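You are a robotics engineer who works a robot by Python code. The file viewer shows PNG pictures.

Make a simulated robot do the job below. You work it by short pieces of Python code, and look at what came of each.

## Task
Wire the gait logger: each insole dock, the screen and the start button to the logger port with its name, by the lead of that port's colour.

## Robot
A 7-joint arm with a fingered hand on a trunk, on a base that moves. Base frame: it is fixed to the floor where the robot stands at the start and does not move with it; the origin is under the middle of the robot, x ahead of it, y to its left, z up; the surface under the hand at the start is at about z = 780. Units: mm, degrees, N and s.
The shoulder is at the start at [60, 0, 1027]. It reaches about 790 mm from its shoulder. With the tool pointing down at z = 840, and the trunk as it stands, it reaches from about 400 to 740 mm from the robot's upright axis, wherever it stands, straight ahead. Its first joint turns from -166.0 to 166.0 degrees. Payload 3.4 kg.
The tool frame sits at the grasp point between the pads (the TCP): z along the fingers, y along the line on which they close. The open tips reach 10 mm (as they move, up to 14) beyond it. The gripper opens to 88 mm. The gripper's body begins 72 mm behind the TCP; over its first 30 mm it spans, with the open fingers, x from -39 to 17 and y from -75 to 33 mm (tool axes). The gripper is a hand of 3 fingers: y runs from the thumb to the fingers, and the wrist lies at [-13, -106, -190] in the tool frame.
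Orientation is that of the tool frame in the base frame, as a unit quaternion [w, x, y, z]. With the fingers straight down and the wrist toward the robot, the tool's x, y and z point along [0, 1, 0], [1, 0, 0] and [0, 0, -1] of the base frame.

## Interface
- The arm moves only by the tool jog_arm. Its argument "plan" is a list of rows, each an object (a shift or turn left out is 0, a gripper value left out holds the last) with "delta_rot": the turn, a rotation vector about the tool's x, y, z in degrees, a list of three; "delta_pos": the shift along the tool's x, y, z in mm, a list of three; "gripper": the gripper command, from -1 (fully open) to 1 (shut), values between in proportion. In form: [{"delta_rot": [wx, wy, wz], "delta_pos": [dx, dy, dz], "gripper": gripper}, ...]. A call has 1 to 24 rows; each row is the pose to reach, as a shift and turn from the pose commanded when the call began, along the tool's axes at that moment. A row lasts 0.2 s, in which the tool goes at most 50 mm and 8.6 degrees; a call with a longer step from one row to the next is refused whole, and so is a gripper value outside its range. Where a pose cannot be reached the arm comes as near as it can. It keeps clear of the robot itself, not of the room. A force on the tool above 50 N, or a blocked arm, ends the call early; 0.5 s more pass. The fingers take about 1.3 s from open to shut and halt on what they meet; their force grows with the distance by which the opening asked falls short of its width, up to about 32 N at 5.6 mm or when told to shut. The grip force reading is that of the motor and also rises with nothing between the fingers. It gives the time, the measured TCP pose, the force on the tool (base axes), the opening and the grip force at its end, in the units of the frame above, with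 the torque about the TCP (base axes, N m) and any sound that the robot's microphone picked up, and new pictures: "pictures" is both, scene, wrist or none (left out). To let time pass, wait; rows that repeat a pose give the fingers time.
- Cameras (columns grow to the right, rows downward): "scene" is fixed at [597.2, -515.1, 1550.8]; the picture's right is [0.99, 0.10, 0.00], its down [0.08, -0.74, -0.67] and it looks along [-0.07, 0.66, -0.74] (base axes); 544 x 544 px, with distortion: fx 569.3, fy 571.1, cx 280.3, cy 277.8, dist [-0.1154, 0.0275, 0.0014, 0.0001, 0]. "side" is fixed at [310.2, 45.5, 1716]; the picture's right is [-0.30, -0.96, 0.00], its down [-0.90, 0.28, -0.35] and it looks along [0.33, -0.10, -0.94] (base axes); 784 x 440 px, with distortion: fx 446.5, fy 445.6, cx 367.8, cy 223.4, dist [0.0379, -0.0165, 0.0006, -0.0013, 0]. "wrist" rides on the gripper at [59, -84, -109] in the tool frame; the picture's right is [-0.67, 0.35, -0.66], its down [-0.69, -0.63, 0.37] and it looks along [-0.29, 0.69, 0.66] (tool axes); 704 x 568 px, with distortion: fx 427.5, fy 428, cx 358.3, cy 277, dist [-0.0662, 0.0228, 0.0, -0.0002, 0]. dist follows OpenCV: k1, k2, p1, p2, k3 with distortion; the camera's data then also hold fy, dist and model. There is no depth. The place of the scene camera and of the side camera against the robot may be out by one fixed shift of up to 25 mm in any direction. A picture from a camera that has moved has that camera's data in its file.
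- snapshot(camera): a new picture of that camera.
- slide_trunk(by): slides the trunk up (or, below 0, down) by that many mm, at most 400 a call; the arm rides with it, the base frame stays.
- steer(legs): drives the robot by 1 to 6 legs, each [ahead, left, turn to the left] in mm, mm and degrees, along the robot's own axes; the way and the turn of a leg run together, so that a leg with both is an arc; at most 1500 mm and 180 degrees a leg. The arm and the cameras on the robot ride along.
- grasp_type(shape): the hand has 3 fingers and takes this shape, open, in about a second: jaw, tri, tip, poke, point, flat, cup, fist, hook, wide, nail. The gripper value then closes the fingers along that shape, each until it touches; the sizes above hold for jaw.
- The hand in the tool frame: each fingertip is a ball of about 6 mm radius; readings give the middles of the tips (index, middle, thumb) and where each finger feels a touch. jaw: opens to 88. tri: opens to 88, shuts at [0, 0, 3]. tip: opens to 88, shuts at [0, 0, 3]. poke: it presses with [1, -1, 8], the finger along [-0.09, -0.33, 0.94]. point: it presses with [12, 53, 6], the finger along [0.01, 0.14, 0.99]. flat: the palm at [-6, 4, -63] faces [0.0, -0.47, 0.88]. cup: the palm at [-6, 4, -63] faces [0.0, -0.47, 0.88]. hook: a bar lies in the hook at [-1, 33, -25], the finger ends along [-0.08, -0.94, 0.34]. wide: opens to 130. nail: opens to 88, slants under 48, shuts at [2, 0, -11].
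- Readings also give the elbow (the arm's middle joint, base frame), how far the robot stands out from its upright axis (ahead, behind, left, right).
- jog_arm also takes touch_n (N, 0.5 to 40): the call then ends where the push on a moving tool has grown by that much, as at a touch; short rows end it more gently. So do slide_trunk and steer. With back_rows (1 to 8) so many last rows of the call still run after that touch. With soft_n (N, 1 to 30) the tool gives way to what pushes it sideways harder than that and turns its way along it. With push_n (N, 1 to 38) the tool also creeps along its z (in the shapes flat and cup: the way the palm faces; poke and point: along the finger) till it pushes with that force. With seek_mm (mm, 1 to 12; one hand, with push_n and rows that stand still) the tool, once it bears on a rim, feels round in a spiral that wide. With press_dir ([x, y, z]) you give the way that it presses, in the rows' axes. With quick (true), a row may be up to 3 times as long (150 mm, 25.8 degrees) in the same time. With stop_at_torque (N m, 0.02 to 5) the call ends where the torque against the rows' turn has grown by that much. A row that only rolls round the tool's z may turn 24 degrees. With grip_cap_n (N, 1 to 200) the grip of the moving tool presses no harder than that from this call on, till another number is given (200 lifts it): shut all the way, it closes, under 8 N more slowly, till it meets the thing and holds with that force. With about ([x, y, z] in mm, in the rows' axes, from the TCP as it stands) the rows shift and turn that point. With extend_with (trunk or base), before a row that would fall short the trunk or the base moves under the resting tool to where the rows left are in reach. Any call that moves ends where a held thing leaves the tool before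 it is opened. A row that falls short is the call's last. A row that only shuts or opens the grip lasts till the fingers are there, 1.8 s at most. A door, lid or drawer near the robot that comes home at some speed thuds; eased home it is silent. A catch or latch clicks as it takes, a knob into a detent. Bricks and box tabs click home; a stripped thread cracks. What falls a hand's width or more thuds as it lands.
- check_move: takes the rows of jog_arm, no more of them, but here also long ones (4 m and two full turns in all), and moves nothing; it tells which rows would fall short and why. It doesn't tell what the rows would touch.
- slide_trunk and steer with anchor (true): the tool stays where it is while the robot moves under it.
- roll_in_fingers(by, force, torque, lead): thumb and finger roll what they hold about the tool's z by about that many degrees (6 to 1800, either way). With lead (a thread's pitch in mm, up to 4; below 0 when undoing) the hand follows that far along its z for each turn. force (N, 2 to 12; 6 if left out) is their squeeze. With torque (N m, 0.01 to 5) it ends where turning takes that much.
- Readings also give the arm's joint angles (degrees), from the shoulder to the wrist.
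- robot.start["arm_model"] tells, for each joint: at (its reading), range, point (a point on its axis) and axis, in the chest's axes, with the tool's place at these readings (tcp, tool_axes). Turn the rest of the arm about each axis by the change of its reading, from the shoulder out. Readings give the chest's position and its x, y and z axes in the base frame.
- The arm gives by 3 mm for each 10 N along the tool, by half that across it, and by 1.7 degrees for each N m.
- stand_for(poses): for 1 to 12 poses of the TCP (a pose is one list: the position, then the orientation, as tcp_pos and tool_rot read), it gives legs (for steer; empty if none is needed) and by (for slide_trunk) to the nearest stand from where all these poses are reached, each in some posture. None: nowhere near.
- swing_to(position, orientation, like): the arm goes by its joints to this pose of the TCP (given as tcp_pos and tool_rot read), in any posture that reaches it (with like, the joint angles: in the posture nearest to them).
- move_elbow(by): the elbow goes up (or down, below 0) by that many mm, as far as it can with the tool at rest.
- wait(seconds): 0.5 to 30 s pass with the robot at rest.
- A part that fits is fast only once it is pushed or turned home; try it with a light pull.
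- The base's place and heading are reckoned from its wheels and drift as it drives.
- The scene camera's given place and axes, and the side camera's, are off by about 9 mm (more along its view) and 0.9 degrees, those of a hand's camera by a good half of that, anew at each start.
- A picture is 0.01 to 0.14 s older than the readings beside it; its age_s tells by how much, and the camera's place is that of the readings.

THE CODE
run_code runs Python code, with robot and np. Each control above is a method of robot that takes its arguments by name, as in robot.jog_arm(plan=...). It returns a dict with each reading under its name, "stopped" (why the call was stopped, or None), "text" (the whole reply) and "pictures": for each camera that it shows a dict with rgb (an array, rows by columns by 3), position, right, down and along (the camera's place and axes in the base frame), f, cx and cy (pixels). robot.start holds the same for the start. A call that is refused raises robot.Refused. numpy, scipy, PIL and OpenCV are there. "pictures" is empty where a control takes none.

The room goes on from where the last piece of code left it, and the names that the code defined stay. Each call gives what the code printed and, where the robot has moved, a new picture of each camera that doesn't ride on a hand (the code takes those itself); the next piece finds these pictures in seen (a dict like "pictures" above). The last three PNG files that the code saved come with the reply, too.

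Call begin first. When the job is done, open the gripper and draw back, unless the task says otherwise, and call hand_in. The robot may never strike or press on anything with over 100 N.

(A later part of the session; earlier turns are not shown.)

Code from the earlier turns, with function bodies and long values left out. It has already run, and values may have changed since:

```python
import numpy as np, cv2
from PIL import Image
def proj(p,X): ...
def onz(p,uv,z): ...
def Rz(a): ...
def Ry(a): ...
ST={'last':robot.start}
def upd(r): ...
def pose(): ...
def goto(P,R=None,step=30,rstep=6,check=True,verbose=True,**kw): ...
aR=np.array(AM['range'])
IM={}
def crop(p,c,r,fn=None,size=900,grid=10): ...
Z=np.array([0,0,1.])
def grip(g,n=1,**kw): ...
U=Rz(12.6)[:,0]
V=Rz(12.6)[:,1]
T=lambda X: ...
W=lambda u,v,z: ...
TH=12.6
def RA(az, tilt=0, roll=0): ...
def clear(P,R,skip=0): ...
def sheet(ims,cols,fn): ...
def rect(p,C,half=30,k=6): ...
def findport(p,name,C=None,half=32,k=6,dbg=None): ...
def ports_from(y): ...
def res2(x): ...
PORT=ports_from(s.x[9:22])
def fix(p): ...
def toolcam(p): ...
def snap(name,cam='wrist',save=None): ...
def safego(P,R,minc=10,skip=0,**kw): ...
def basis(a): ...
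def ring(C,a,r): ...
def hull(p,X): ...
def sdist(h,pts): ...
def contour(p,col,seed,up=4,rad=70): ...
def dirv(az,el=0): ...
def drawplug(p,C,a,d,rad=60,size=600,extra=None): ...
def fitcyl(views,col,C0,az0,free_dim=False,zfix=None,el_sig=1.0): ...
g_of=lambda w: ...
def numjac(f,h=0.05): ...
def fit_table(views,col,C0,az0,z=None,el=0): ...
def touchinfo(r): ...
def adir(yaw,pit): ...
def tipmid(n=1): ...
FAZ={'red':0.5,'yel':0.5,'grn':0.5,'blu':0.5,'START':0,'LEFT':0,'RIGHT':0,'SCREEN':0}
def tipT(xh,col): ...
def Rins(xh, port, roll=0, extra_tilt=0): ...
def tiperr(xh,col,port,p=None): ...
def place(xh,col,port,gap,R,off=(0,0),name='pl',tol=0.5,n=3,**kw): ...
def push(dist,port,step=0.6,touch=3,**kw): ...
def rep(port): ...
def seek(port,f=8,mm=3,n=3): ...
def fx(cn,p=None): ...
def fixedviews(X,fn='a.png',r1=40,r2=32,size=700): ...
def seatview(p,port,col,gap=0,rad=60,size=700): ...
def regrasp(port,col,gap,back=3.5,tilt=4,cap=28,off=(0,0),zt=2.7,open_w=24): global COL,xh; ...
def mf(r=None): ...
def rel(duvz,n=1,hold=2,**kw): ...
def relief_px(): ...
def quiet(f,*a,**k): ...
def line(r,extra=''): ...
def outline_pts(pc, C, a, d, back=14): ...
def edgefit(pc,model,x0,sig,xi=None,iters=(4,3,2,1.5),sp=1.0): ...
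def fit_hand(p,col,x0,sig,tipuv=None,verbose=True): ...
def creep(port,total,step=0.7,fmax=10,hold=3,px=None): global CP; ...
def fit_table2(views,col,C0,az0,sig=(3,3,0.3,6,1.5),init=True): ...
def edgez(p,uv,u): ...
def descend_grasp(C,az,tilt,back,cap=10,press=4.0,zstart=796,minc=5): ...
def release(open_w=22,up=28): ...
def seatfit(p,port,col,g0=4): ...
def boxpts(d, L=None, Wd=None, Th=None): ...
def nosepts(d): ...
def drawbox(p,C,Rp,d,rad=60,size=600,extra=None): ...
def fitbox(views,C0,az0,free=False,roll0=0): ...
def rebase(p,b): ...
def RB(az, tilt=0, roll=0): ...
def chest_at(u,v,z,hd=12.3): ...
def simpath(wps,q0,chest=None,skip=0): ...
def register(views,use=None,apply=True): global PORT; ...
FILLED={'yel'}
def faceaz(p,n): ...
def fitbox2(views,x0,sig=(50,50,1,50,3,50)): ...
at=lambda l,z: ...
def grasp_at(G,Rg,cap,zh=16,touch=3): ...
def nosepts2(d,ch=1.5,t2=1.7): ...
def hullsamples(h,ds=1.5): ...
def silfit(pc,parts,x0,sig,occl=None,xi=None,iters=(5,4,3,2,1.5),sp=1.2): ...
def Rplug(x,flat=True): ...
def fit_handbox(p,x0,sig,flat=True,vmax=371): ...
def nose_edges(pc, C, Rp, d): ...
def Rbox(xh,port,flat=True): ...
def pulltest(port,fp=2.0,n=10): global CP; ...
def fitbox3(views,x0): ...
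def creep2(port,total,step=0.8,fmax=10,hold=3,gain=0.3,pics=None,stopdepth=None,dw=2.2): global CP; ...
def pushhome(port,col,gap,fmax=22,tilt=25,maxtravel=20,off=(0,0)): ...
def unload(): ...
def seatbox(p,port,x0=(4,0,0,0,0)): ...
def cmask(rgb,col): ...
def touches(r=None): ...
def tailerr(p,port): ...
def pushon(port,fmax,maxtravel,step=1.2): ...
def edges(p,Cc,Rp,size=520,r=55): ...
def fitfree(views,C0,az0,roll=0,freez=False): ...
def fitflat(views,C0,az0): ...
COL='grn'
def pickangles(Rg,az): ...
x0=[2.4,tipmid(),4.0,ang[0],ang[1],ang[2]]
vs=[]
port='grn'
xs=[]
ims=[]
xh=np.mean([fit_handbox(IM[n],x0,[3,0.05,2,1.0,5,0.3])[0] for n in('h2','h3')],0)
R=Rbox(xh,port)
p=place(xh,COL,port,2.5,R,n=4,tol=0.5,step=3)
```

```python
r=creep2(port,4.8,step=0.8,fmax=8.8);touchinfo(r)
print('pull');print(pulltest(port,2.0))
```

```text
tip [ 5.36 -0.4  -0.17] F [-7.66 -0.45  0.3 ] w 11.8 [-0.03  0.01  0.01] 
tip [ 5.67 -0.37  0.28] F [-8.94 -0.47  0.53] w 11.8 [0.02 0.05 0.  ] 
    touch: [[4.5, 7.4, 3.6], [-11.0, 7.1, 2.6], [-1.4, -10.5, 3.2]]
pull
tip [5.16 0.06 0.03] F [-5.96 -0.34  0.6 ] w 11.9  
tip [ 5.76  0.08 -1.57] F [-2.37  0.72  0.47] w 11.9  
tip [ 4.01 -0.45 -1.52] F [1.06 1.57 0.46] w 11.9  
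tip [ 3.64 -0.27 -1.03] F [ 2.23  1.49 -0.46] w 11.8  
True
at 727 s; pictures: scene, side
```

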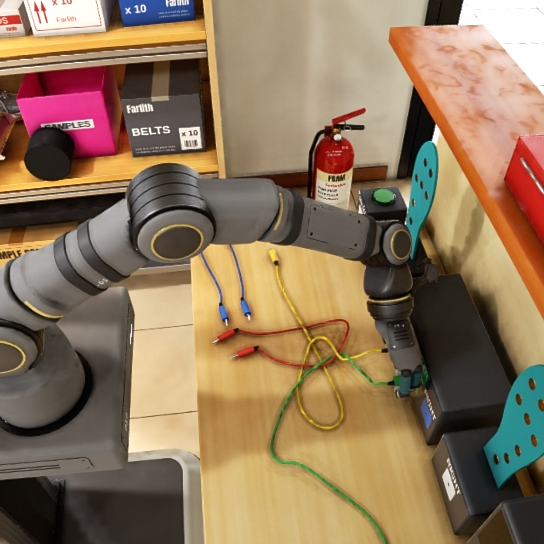

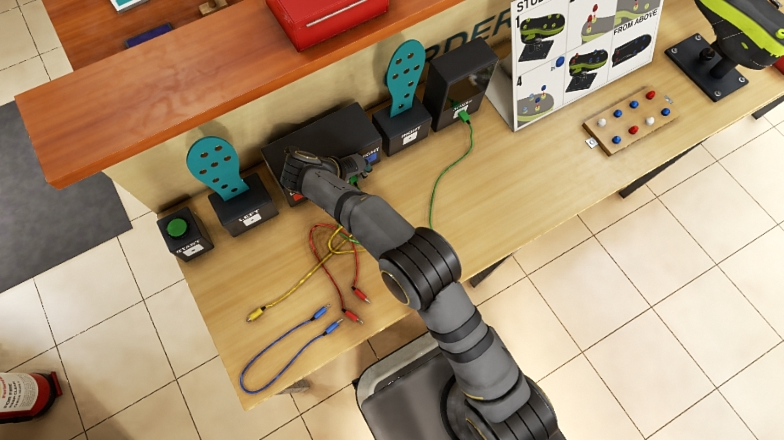

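```python
release(24)
Rt=RA(FAZ[port],25)
safego(W(685,-204,862),Rt,verbose=False,minc=2)
p=snap('s1',save='b.png');xs,im=seatbox(p,port)
sheet([im,crop(p,proj(p,PORT[port]-U*15),45,None,size=450,grid=0)],2,'a.png')
```

```text
grip 0.45 w 23.9 ff 0.0 [[4.7, 16.9, 2.3], [-10.0, 17.8, 3.4], [0.0, -19.6, 2.3]] F [0.2, -0.1, 0.1] 
[-4  0 28] tcp [ 706.89 -206.89  857.3 ] F [ 0.11  0.49 -0.4 ] T [0.   0.01 0.  ] w 22.5 
grn gap 5.1 mouth [-0.51 -0.6 ] yaw -0.7 pitch 1.1 70
at 731 s; pictures: scene, side, b.png, a.png
```

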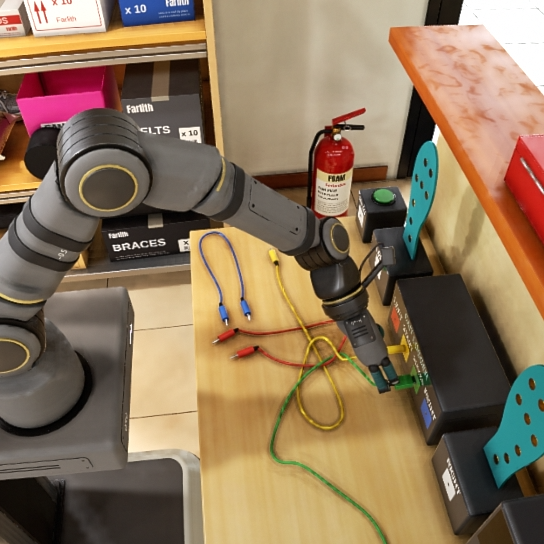

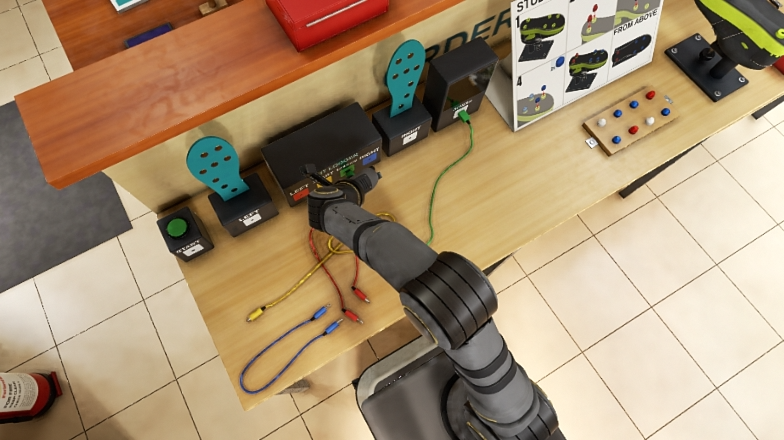

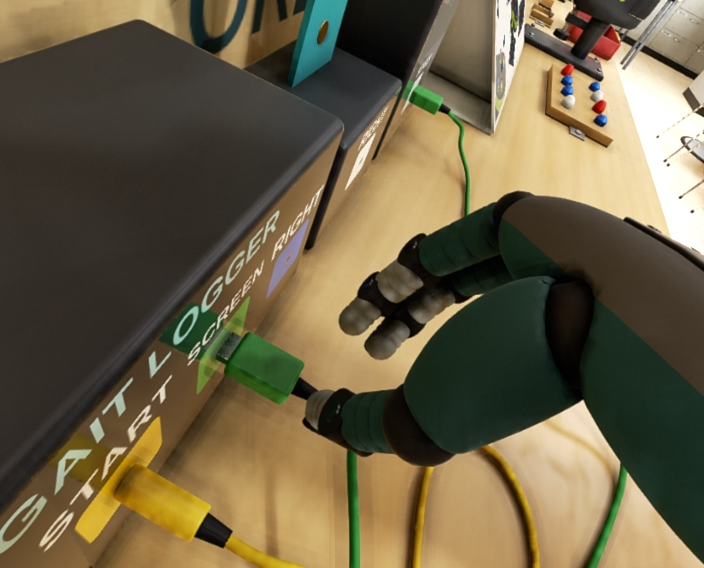

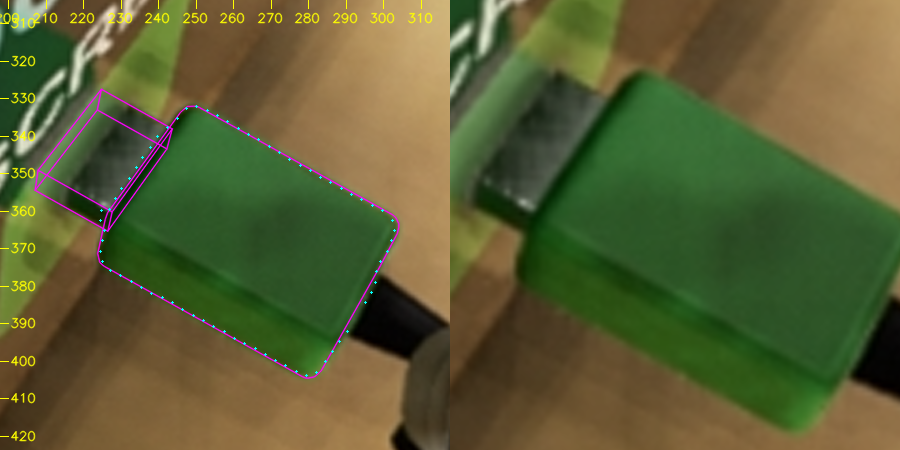

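```python
pushhome(port,'grn',5.1,fmax=12,maxtravel=18,off=(0,-0.5))
```

```text
grip 0.55 w 17.9 ff 0.0 [[1.7, 5.2, 0.6], [-7.1, -2.9, -42.4], [1.3, -8.0, -0.2]] F [0.8, -0.5, 0.2] 
off [-0.75  0.63  0.71]
grip 1 w 0.2 ff 5.7 [[2.3, 1.2, 3.3], [-7.2, -2.9, -42.1], [0.3, -4.6, 1.4]] F [-0.6, 0.8, 1.6] 
[-40.55  -1.16   2.6 ] F [-1.13  0.43  1.45] tail None 0.2 
[-40.4   -0.96   2.9 ] F [-3.    0.5   1.28] tail None 0.2 
[-40.57  -1.17   2.66] F [-4.94  0.15  1.42] tail None 0.2 
[-40.43  -1.14   2.78] F [-7.35 -0.13  0.68] tail None 0.2 
[-40.96  -0.71   3.39] F [-13.15   0.79   0.16] tail None 0.2 
    touch: [[1.9, 0.1, 5.7], -, -]
at 746 s; pictures: scene, side, a.png
```

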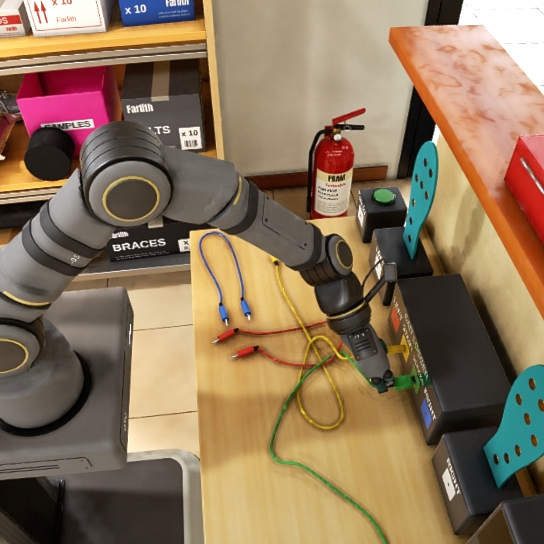

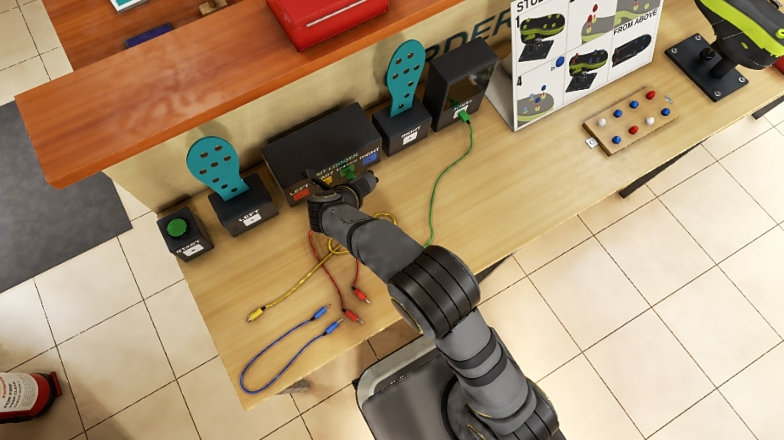

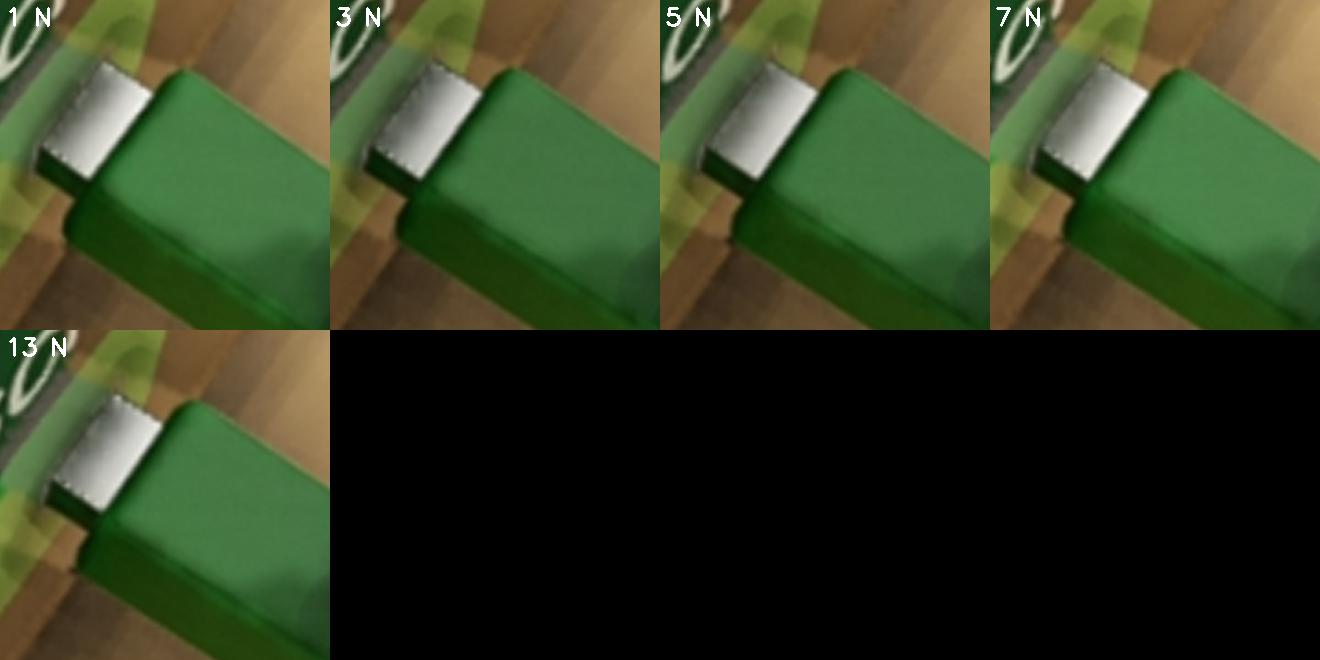

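```python
p=snap('k7');xs,im=seatbox(p,port);print(ST['last']['fingertips'],touches(),mf())
a=fx('scene')
sheet([crop(p,(315,350),75,None,size=750),crop(a,proj(a,PORT[port]-U*25),24,None,size=750)],2,'a.png')
```

```text
grn gap 5.6 mouth [-0.93 -1.06] yaw 0.2 pitch 10.9 105
[[2.1, -2.9, 1.4], [-6.9, -2.2, -48.5], [-4.1, -2.6, 1.6]] [[1.9, 0.1, 5.7], None, None] [-13.15   0.79   0.16]
at 746 s; pictures: a.png
```

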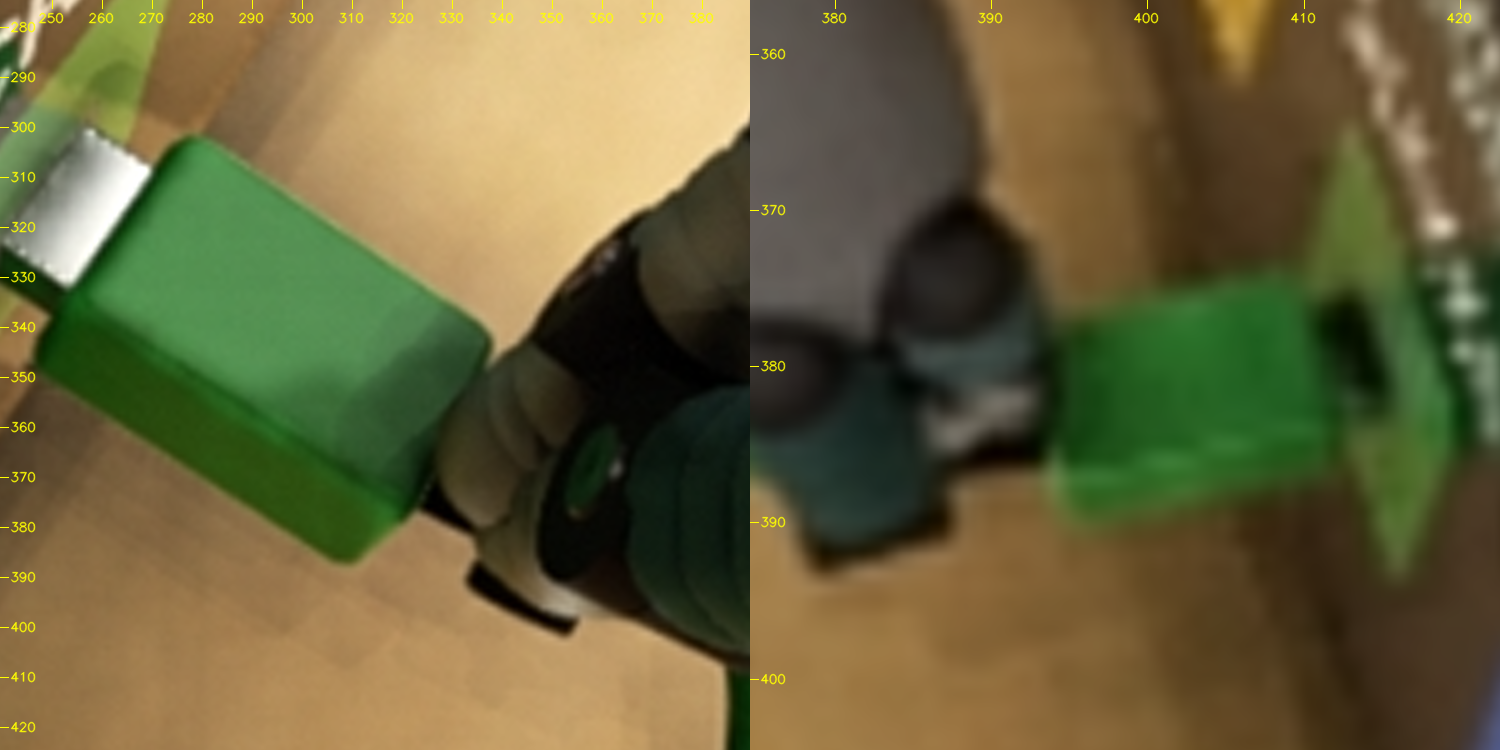

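```python
for i in range(8):
    f=mf()[0]
    if f>-1.0:break
    rel((max(-3,min(-1,f*0.35)),0,0.4),n=2,hold=2)
grip(g_of(16))
p=snap('k8');xs,im=seatbox(p,port,(5,0,0,0,5));print(T(p['tcp']-PORT[port]))
sheet([im,crop(p,(315,350),75,None,size=450,grid=0)],2,'a.png')
```

```text
[-3.   0.   0.4] tcp [ 690.58 -203.75  828.6 ] F [-6.39 -0.03  0.49] T [-0.    0.03 -0.01] w 0.2 
[-2.24  0.    0.4 ] tcp [ 690.69 -205.11  829.2 ] F [-0.51  0.1   1.27] T [-0.02 -0.02 -0.01] w 0.2 
grip 0.64 w 15.3 ff 0.1 [[0.0, 13.9, 3.3], [-6.3, -3.4, -39.6], [0.1, -15.1, 3.3]] F [-1.1, 0.7, -0.8] 
grn gap 4.7 mouth [-0.97 -0.35] yaw 0.6 pitch 7.8 117
[-40.15  -1.15   4.02]
at 749 s; pictures: scene, side, a.png
```

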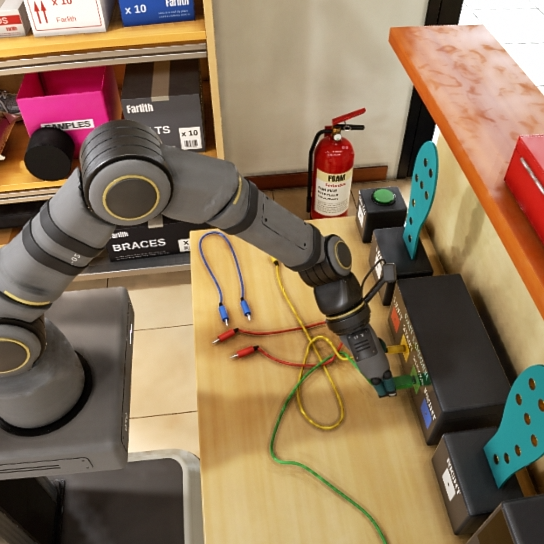

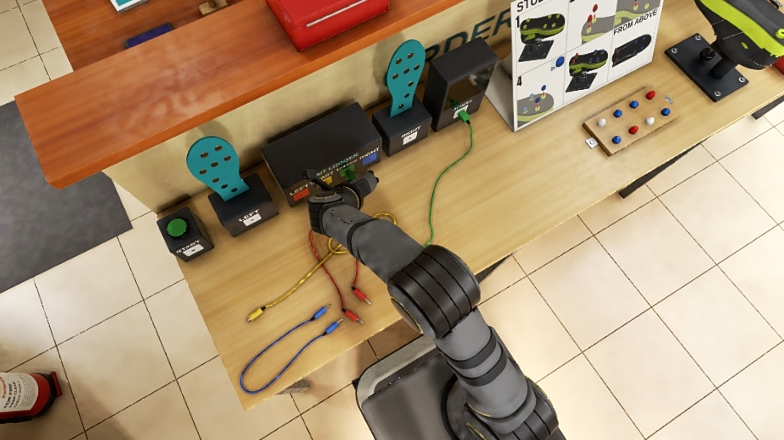

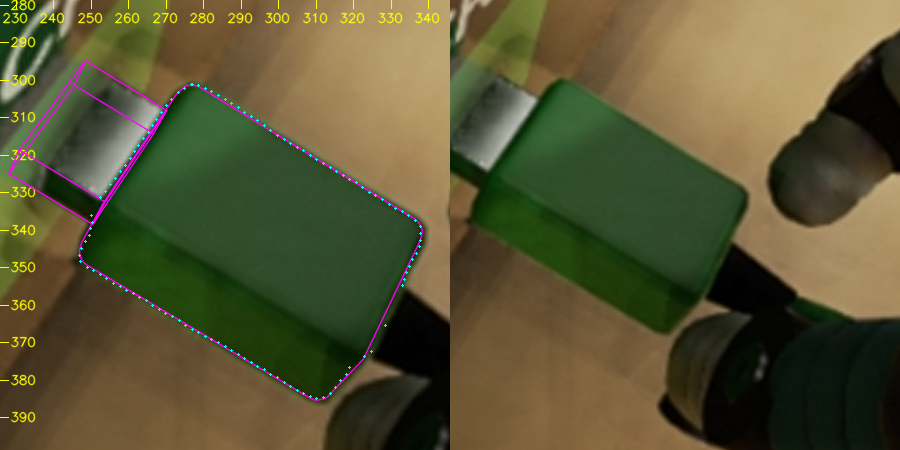

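```python
grip(g_of(27))
def seatgeo(xs,port,s):
    # point on the plug's axis, s mm behind its front face
    Rp=Rz(TH+FAZ[port]+xs[3])@Ry(-xs[4]);return PORT[port]+V*xs[1]+Z*xs[2]-Rp[:,0]*(xs[0]+s)
Bc=seatgeo(xs,port,19.5);print(T(Bc-PORT[port]))
Rt=RA(FAZ[port],25);P=Bc-Rt@np.array([0.3,0,3.0])
P0,_=pose()
goto(np.r_[P0[:2],P[2]],Rt,step=2,verbose=False);goto(P,Rt,step=3,verbose=False)
p=snap('k9');print(T(p['tcp']-P),mf())
r=grip(1,grip_cap_n=12);touchinfo(r)
p=snap('k9');xs1,im1=seatbox(p,port,xs)
r=rel((0,0,3.6),n=4,hold=3)
p=snap('k10');xs2,im2=seatbox(p,port,(4.7,0,0,0,2));print(T(p['tcp']-PORT[port]))
sheet([im1,im2,crop(p,(325,360),75,None,size=450,grid=0)],3,'a.png')
```

```text
grip 0.39 w 24.4 ff 0.1 [[0.0, 18.6, 3.0], [-6.3, -3.4, -39.6], [0.6, -20.4, 3.4]] F [-0.3, -0.2, 0.3] 
[-23.95  -1.49  -3.64]
[-1.96  0.97 -0.67] [ 0.51 -0.01 -0.4 ]
grip 1 w 14.8 ff 11.3 [[0.6, 12.9, 3.2], [-7.0, -2.7, -45.1], [-0.5, -12.3, 1.9]] F [-0.3, -0.3, -0.2] 
    touch: [[0.5, 10.4, 2.1], -, [0.4, -8.0, 1.3]]
grn gap 6.7 mouth [-1.03 -1.  ] yaw 1.6 pitch 7.5 88
[0.  0.  3.6] tcp [ 705.87 -204.61  827.8 ] F [-2.56 -1.02 -1.02] T [ 0.02  0.05 -0.03] w 14.8 
    touch: [[1.1, 9.9, 2.3], -, [0.4, -8.0, 1.7]]
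grn gap 5.5 mouth [-1.38 -0.04] yaw 0.9 pitch -2.0 86
[-26.67  -1.24   2.05]
at 755 s; pictures: scene, side, a.png
```

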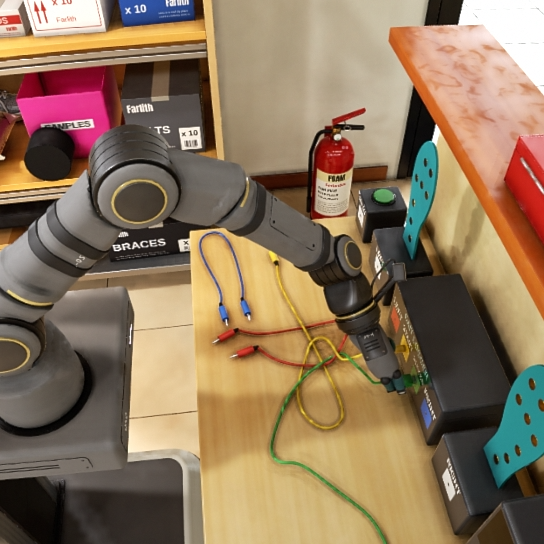

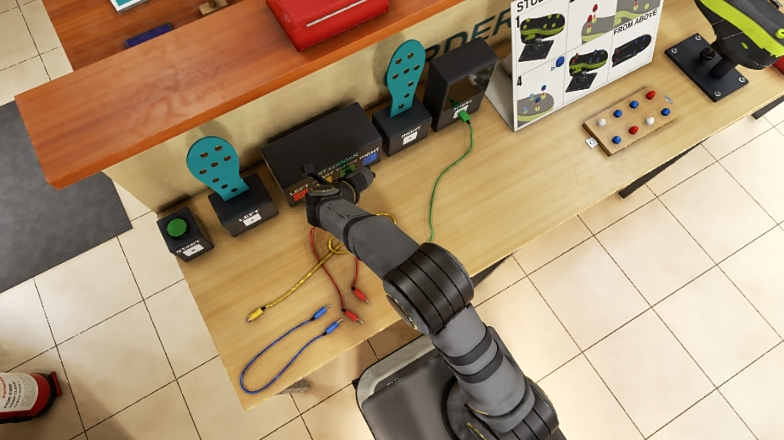

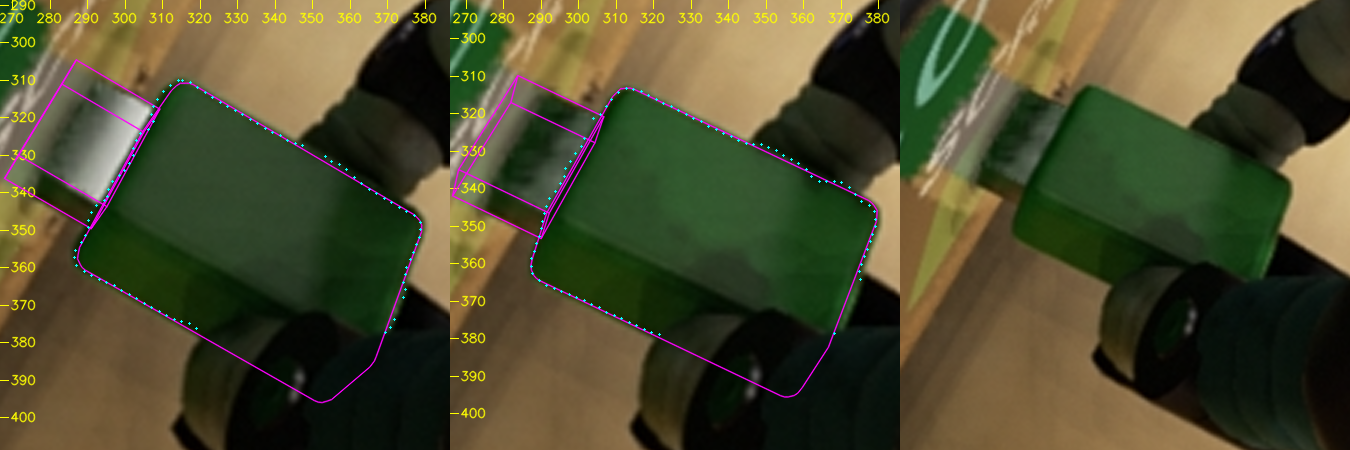

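```python
def pushbody(port,fmax,total,step=0.8,gain=0.3,dw=2.5):
    ims=[];done=0;lat=np.zeros(2);w0=ST['last']['gripper_width']
    while done<total:
        r=quiet(rel,tuple(T(dirv(FAZ[port]))*step+np.r_[0,lat]),n=1,hold=3);done+=step;f=mf(r);p=snap('k6')
        lat=np.clip(np.sign(f[1:])*np.maximum(np.abs(f[1:])-0.35,0)*gain,-0.4,0.4)
        print(T(p['tcp'])-T(PORT[port]),'F',f,r['gripper_width'],r['stopped'] or '')
        im=crop(p,proj(p,PORT[port]-U*12),55,None,size=330,grid=0);cv2.putText(im,'%.0f N'%-f[0],(5,25),0,0.8,(255,255,255),2);ims.append(im)
        if r['stopped'] or f[0]<-fmax or abs(r['gripper_width']-w0)>dw:break
    sheet(ims[-15:],5,'a.png');touchinfo(r)
rel((0,0,-0.7),n=1,hold=2)
r=grip(1,grip_cap_n=18);touchinfo(r)
pushbody(port,13,12)
```

```text
[ 0.   0.  -0.7] tcp [ 705.87 -204.61  827.8 ] F [-2.51 -0.76 -1.33] T [ 0.01  0.04 -0.03] w 14.8 
    touch: [[0.8, 9.8, 3.6], -, [0.0, -8.1, 2.2]]
grip 1 w 12.7 ff 18.1 [[3.0, 12.2, 2.9], [-6.6, -2.3, -49.7], [-0.1, -11.6, 2.0]] F [-3.3, -1.9, -1.3] 
    touch: [[3.1, 10.1, 2.8], -, [0.6, -8.2, 2.3]]
[-27.46  -0.92   1.93] F [-4.39 -1.36 -1.25] 13.1 
[-25.86   0.28   1.81] F [-5.97  0.37 -1.01] 12.6 
[-25.91   0.21   1.8 ] F [-5.98  1.12 -0.83] 13.1 
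[-25.46   0.09   1.7 ] F [-7.73  1.08 -0.62] 13.1 
[-25.32  -0.88   1.69] F [-8.07  1.12 -0.61] 13.1 
[-23.57  -0.12   1.16] F [-9.31  0.29 -0.48] 13.1 
[-23.79  -0.37   0.9 ] F [-9.22  0.48 -0.72] 13.1 
[-23.5   -0.45   1.4 ] F [-10.36  -0.01  -0.8 ] 13.1 
[-23.39  -0.38   0.86] F [-11.08   0.04  -0.9 ] 13.1 
[-22.63   0.15   1.33] F [-12.24   0.08  -0.59] 13.1 
[-21.04   0.73   0.82] F [-9.24  0.28 -1.19] 13.2 
[-19.68  -0.54   0.43] F [-9.92  1.19 -0.22] 13.2 
[-19.4   -0.39   0.4 ] F [-10.55   0.22  -0.29] 13.2 
[-19.34  -0.42   0.51] F [-11.03   0.14   0.11] 13.2 
[-18.99  -0.27   0.77] F [-13.     0.39   0.39] 13.2 
    touch: [[0.1, 10.0, 2.6], -, [0.5, -8.9, 2.1]]
at 770 s; pictures: scene, side, a.png
```

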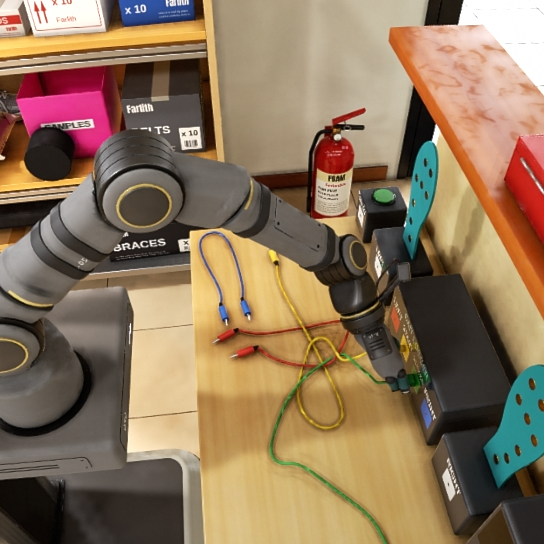

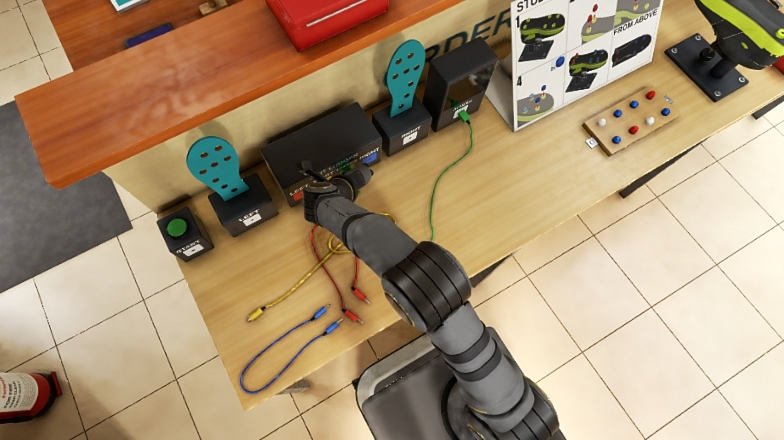

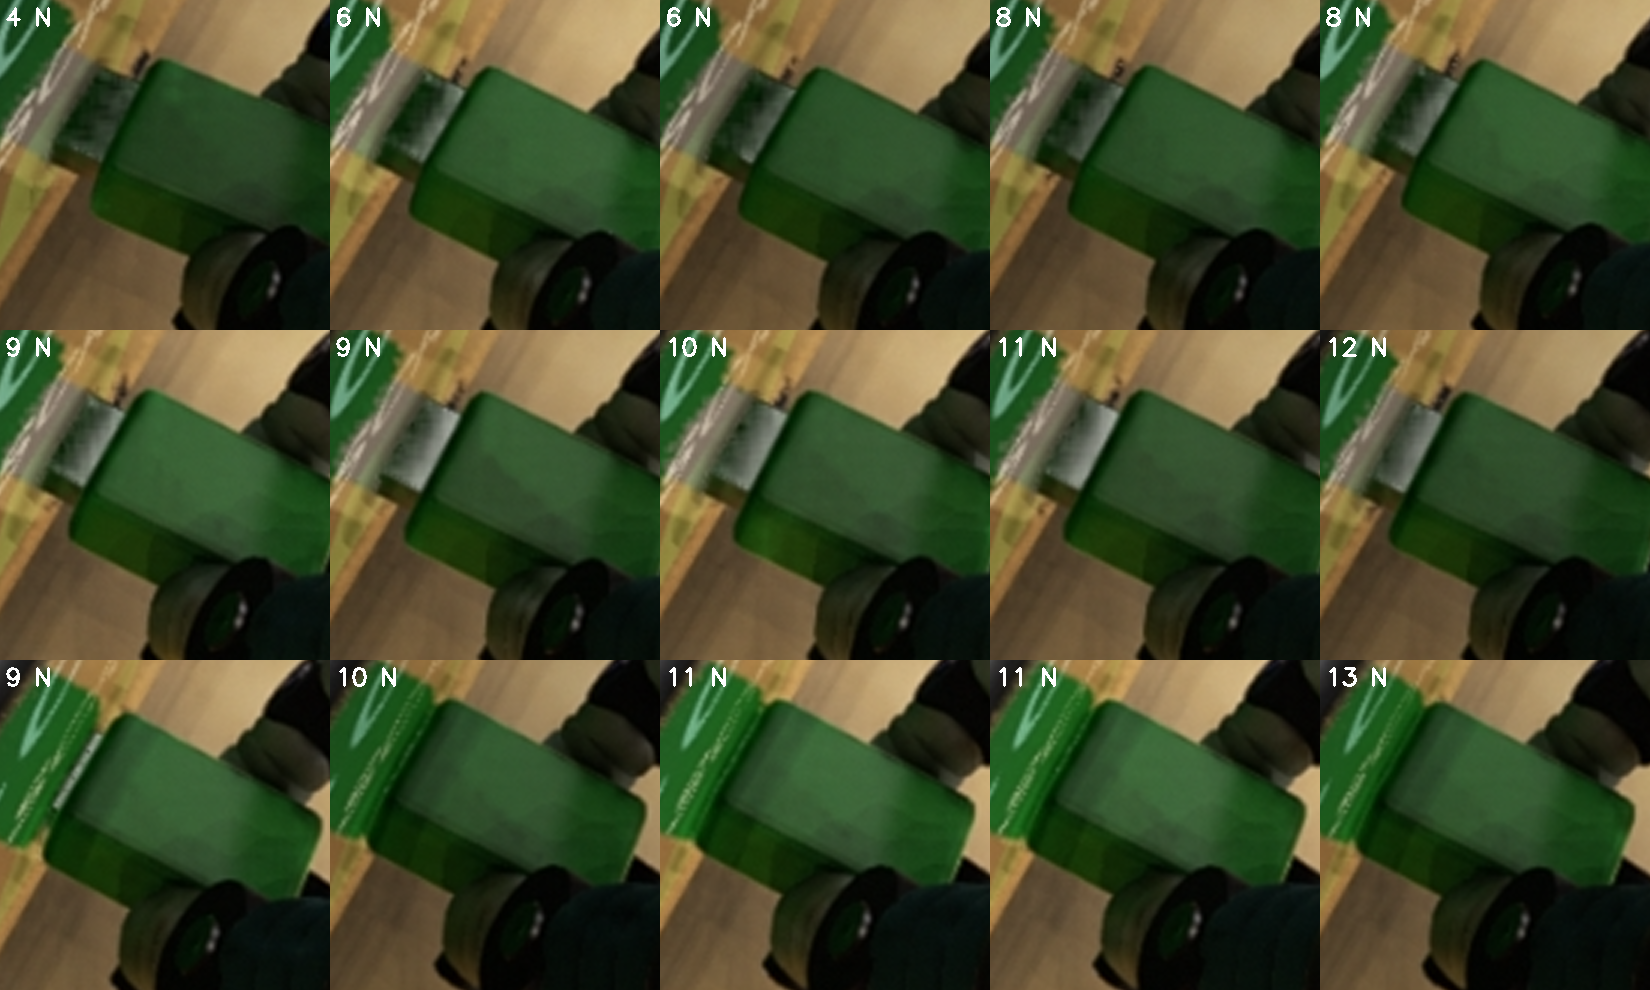

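```python
def unload2(open_w=27,f0=-2.0):
    for i in range(10):
        f=mf()[0]
        if f>f0:break
        quiet(rel,(max(-3,min(-0.7,(f-f0/2)*0.4)),0,0),n=2,hold=2)
    print('F',mf());grip(g_of(open_w));rel((-4,0,28),n=4,hold=0)
unload2()
safego(W(685,-204,862),RA(FAZ[port],25),verbose=False,minc=2)
p=snap('s1',save='b.png');xs,im=seatbox(p,port,(0.5,0,0,0,0));FILLED.add('grn')
im2=seatfit(p,'yel','yel',0.5)
sheet([im,crop(p,proj(p,PORT[port]-U*15),45,None,size=450,grid=0),cv2.resize(im2,(450,450))],3,'a.png')
```

```text
F [-1.26 -0.04 -0.88]
grip 0.39 w 26.4 ff 0.0 [[0.6, 19.2, 2.3], [-6.3, -4.0, -39.6], [0.3, -20.7, 3.1]] F [-0.3, -0.5, -0.2] 
[-4  0 28] tcp [ 706.18 -203.65  854.7 ] F [0.42 1.44 0.  ] T [-0.01 -0.02 -0.01] w 26.4 
grn gap -0.6 mouth [-0.98  0.09] yaw -0.2 pitch -0.2 62
yel gap -0.4 [-0.45 -0.54 -1.37 -1.08] med 0.25
at 776 s; pictures: scene, side, b.png, a.png
```

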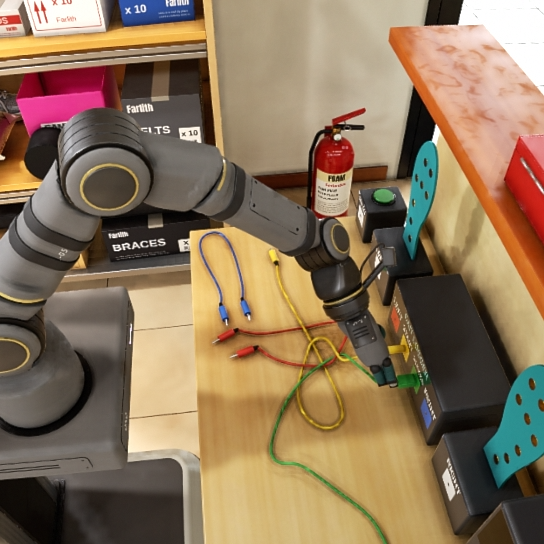

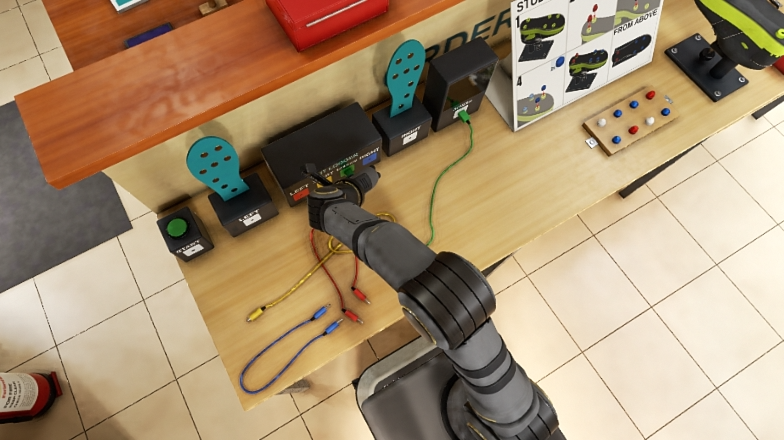

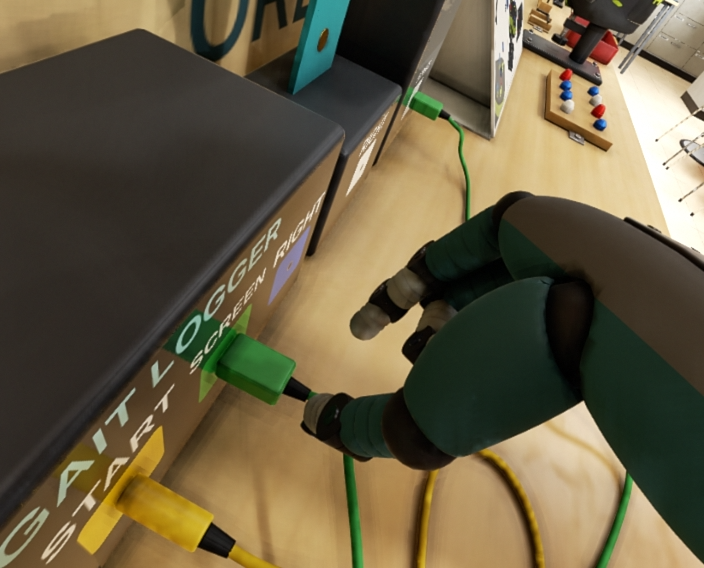

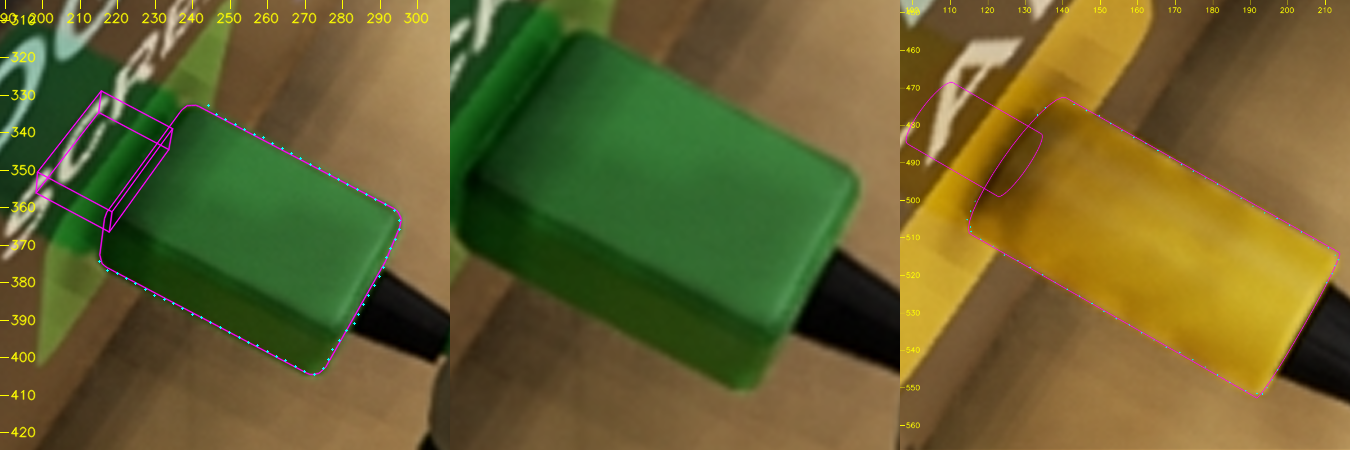

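```python
safego(W(620,-220,940),RA(10,15),verbose=False)
upd(robot.grasp_type(shape='jaw'));grip(g_of(28),grip_cap_n=10)
print(aR)
r=ST['last'];print(T(np.array(r['chest position'])),r['joint angles'])
q0=r['joint angles']
print('--- yellow from base v=20')
ch=chest_at(115,20,1040)
simpath([(W(620,0,940),RA(10,10)),(W(560,110,850),RA(105,3)),(W(553,115,790),RA(105,3)),(W(553,115,850),RA(105,3)),(W(640,160,850),RA(0,3)),(W(712,165,829),RA(0,3)),(W(700,165,829),RA(0,25))],q0,ch,skip=3)
print('--- red A grasp from here')
simpath([(W(620,-220,940),RA(10,10)),(W(520,-150,900),RA(-70,3)),(W(465,-95,850),RA(-150,3)),(W(465,-95,790),RA(-150,3))],q0,None,skip=3)
print('--- blue A grasp from here')
simpath([(W(620,-220,940),RA(10,10)),(W(520,-50,900),RA(-50,3)),(W(490,-5,850),RA(-93,3)),(W(490,-5,790),RA(-93,3)),(W(450,-15,790),RA(-93,3))],q0,None,skip=3)
```

```text
grip 0.36 w 28.3 ff 0.1 [[5.4, 18.5, 3.8], [-9.1, 19.5, 2.5], [0.5, -21.4, 1.5]] F [-1.0, -0.8, -0.7] 
[[-164.  164.]
 [ -84.  118.]
 [-147.  147.]
 [   2.  147.]
 [-164.  164.]
 [-115.  115.]
 [-172.  172.]]
[ 120.25 -179.45 1025.9 ] [-4.8, 12.6, 3.7, 112.9, 129.2, -51.2, -54.6]
--- yellow from base v=20
start [ -6.99  18.71   5.48 106.64 131.49 -57.31 -56.6 ] 0.0
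[560. 110. 850.] [ 31.27  18.72  41.32 133.74  37.54  -5.62 -48.35] 0.1 (np.float64(87.1), 'table', 4) elbow z 1279
[553. 115. 790.] [ 32.14  34.86  42.3  133.65  29.67 -19.63 -48.38] 0.0 (np.float64(27.1), 'table', 4) elbow z 1239
[553. 115. 850.] [ 31.61  17.86  42.72 135.19  37.54  -6.46 -47.23] 0.0 (np.float64(33.1), 'table', 4) elbow z 1280
[640. 160. 850.] [-10.43  55.9   31.54  70.73 123.   -87.69 -36.89] 0.0 (np.float64(72.5), 'start', 3) elbow z 1162
[712. 165. 829.] [-20.25  80.52  27.93  24.37 119.18 -95.98 -55.82] 0.0 (np.float64(0.4), 'start', 3) elbow z 1053
[700. 165. 829.] [-15.29  58.43  24.31  72.15 110.4  -73.84 -17.55] 0.0 (np.float64(2.7), 'start', 3) elbow z 1150
--- red A grasp from here
start [ -4.62  15.55   4.53 108.1  132.35 -56.41 -60.39] 0.0
[ 520. -150.  900.] [  6.    32.55  22.6   93.01 164.   -94.35   2.52] 0.0 (np.float64(24.8), 'counter', 12) elbow z 1229
[465. -95. 850.] [ 59.1   51.08  71.71 117.63 164.   -60.71  82.05] 0.0 (np.float64(20.2), 'counter', 12) elbow z 1181
[465. -95. 790.] [ 53.55  57.9   62.63 116.88 157.91 -53.96  80.91] 0.0 (np.float64(27.1), 'table', 4) elbow z 1151
--- blue A grasp from here
start [ -4.62  15.55   4.53 108.1  132.35 -56.41 -60.39] 0.0
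[520. -50. 900.] [-16.78  35.56  15.28  86.62 164.   -95.89  -3.17] 0.0 (np.float64(58.2), 'counter', 12) elbow z 1219
[490.  -5. 850.] [ 10.02  51.89  49.78  88.37 164.   -86.93  46.98] 0.0 (np.float64(35.8), 'counter', 12) elbow z 1169
[490.  -5. 790.] [  7.8   59.33  46.22  87.61 159.84 -80.86  46.38] 0.0 (np.float64(27.1), 'table', 4) elbow z 1139
[450. -15. 790.] [ 11.97  54.08  47.96 100.2  160.94 -74.56  47.97] 0.0 (np.float64(27.1), 'table', 4) elbow z 1160
at 780 s; pictures: scene, side
```

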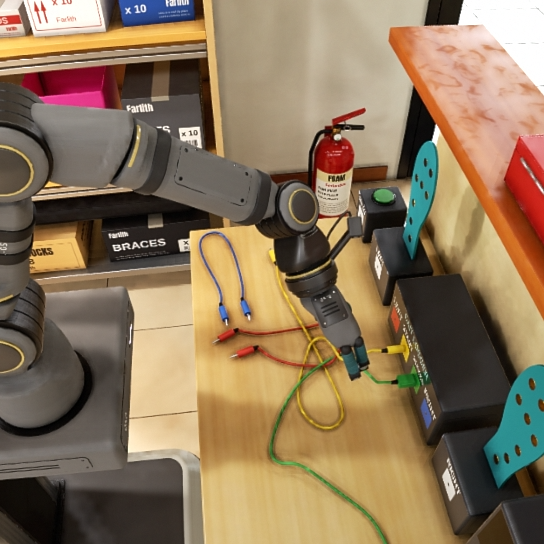

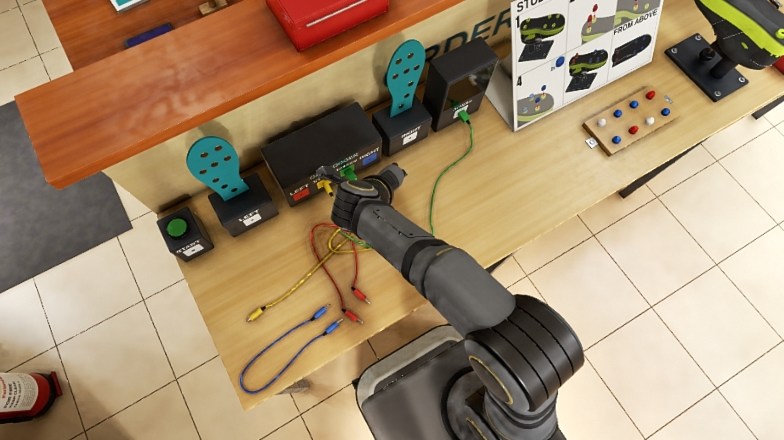

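```python
a=fx('scene');b=fx('side')
for uv in[(20,287),(120,275),(185,268),(230,225),(330,228)]: print(uv,T(onz(a,np.array(uv,float),0)))
print([l for l in ST['last']['text'].split('\n') if 'stand' in l or 'base' in l])
for bv in(80,130):
  for cz in(1040,1090):
    print('--- base v',bv,cz)
    ch=chest_at(125,bv,cz)
    simpath([(W(620,bv-40,940),RA(10,10)),(W(560,110,850),RA(60,3)),(W(553,115,850),RA(105,3)),(W(553,115,790),RA(105,3)),(W(553,115,850),RA(105,3)),(W(640,160,850),RA(0,3)),(W(712,165,829),RA(0,3))],q0,ch,skip=3)
```

```text
(20, 287) [-295.84  801.08    0.  ]
(120, 275) [ 71.88 817.25   0.  ]
(185, 268) [312.22 824.36   0.  ]
(230, 225) [ 494.28 1035.54    0.  ]
(330, 228) [888.12 974.18   0.  ]
['stands out: [520.0, 273.0, 274.0, 279.0]']
--- base v 80 1040
start [ -5.15  16.13   4.42 110.22 130.94 -54.74 -57.77] 0.0
[560. 110. 850.] [ -8.61  12.45   5.17 136.55  91.1  -23.51 -53.64] 0.0 (np.float64(87.1), 'table', 4) elbow z 1287
[553. 115. 850.] [ 56.62  19.28  55.62 138.32   1.95  -3.59 -23.72] 0.0 (np.float64(87.1), 'table', 4) elbow z 1280
[553. 115. 790.] [ 41.93  31.65  39.3  136.73   2.92 -15.02 -30.16] 0.0 (np.float64(27.1), 'table', 4) elbow z 1248
[553. 115. 850.] [ 56.69  19.31  55.69 138.32   2.39  -3.59 -24.18] 0.0 (np.float64(33.1), 'table', 4) elbow z 1280
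[640. 160. 850.] [ -5.39  46.94  25.8   84.3  125.94 -78.55 -38.58] 0.1 (np.float64(72.5), 'start', 3) elbow z 1195
[712. 165. 829.] [ -9.82  64.84  23.39  54.43 123.67 -84.35 -49.36] 0.0 (np.float64(0.4), 'start', 3) elbow z 1122
--- base v 80 1090
start [ -6.42  22.29   3.01 112.31 125.93 -49.44 -49.71] 0.0
[560. 110. 850.] [-10.51  23.33   3.16 135.45  69.34 -25.23 -30.11] 0.0 (np.float64(87.1), 'table', 4) elbow z 1316
[553. 115. 850.] [ 35.38  26.52  33.01 137.2  -11.79 -13.56 -11.48] 0.0 (np.float64(87.1), 'table', 4) elbow z 1310
[553. 115. 790.] [ 27.72  40.06  24.01 133.19  -9.54 -23.26 -17.76] 0.0 (np.float64(27.1), 'table', 4) elbow z 1269
[553. 115. 850.] [ 35.44  26.54  33.06 137.2  -11.71 -13.56 -11.58] 0.0 (np.float64(33.1), 'table', 4) elbow z 1310
[640. 160. 850.] [-11.78  51.92  16.69  83.31 128.78 -71.6  -37.04] 0.0 (np.float64(72.5), 'start', 3) elbow z 1225
[712. 165. 829.] [-13.73  70.4   15.71  51.81 128.51 -78.85 -48.62] 0.0 (np.float64(0.4), 'start', 3) elbow z 1147
--- base v 130 1040
start [ -5.15  16.13   4.42 110.22 130.94 -54.74 -57.77] 0.0
[560. 110. 850.] [ -2.34  11.26   1.02 138.2   80.48 -17.5  -51.27] 0.0 (np.float64(87.1), 'table', 4) elbow z 1289
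[553. 115. 850.] [ 72.74  25.    62.21 136.72  -6.55   0.27 -26.79] 0.0 (np.float64(87.1), 'table', 4) elbow z 1269
[553. 115. 790.] [ 56.51  34.75  43.82 135.16  -7.13 -10.46 -31.24] 0.0 (np.float64(27.1), 'table', 4) elbow z 1240
[553. 115. 850.] [ 72.74  25.    62.2  136.72  -6.13   0.27 -27.21] 0.0 (np.float64(33.1), 'table', 4) elbow z 1269
[640. 160. 850.] [  0.12  43.15  23.97  90.2  124.94 -73.34 -41.36] 0.1 (np.float64(72.5), 'start', 3) elbow z 1209
[712. 165. 829.] [ -3.86  60.28  22.02  62.72 123.32 -78.94 -50.52] 0.0 (np.float64(0.4), 'start', 3) elbow z 1142
--- base v 130 1090
start [ -6.42  22.29   3.01 112.31 125.93 -49.44 -49.71] 0.0
[560. 110. 850.] [ -0.48  22.47   2.86 137.08  54.56 -22.13 -24.42] 0.0 (np.float64(87.1), 'table', 4) elbow z 1318
[553. 115. 850.] [ 53.25  30.24  40.83 135.62 -24.52  -9.71 -10.67] 0.0 (np.float64(87.1), 'table', 4) elbow z 1302
[553. 115. 790.] [ 41.76  41.82  27.75 131.68 -20.98 -19.18 -17.62] 0.0 (np.float64(27.1), 'table', 4) elbow z 1264
[553. 115. 850.] [ 53.36  30.29  40.93 135.62 -24.26  -9.68 -10.98] 0.0 (np.float64(33.1), 'table', 4) elbow z 1302
[640. 160. 850.] [ -5.72  48.71  16.11  89.24 126.12 -66.96 -38.77] 0.0 (np.float64(72.5), 'start', 3) elbow z 1237
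[712. 165. 829.] [ -7.58  65.94  15.51  60.48 126.44 -73.59 -49.09] 0.0 (np.float64(0.4), 'start', 3) elbow z 1166
at 780 s; pictures: none, as the robot has not moved
```

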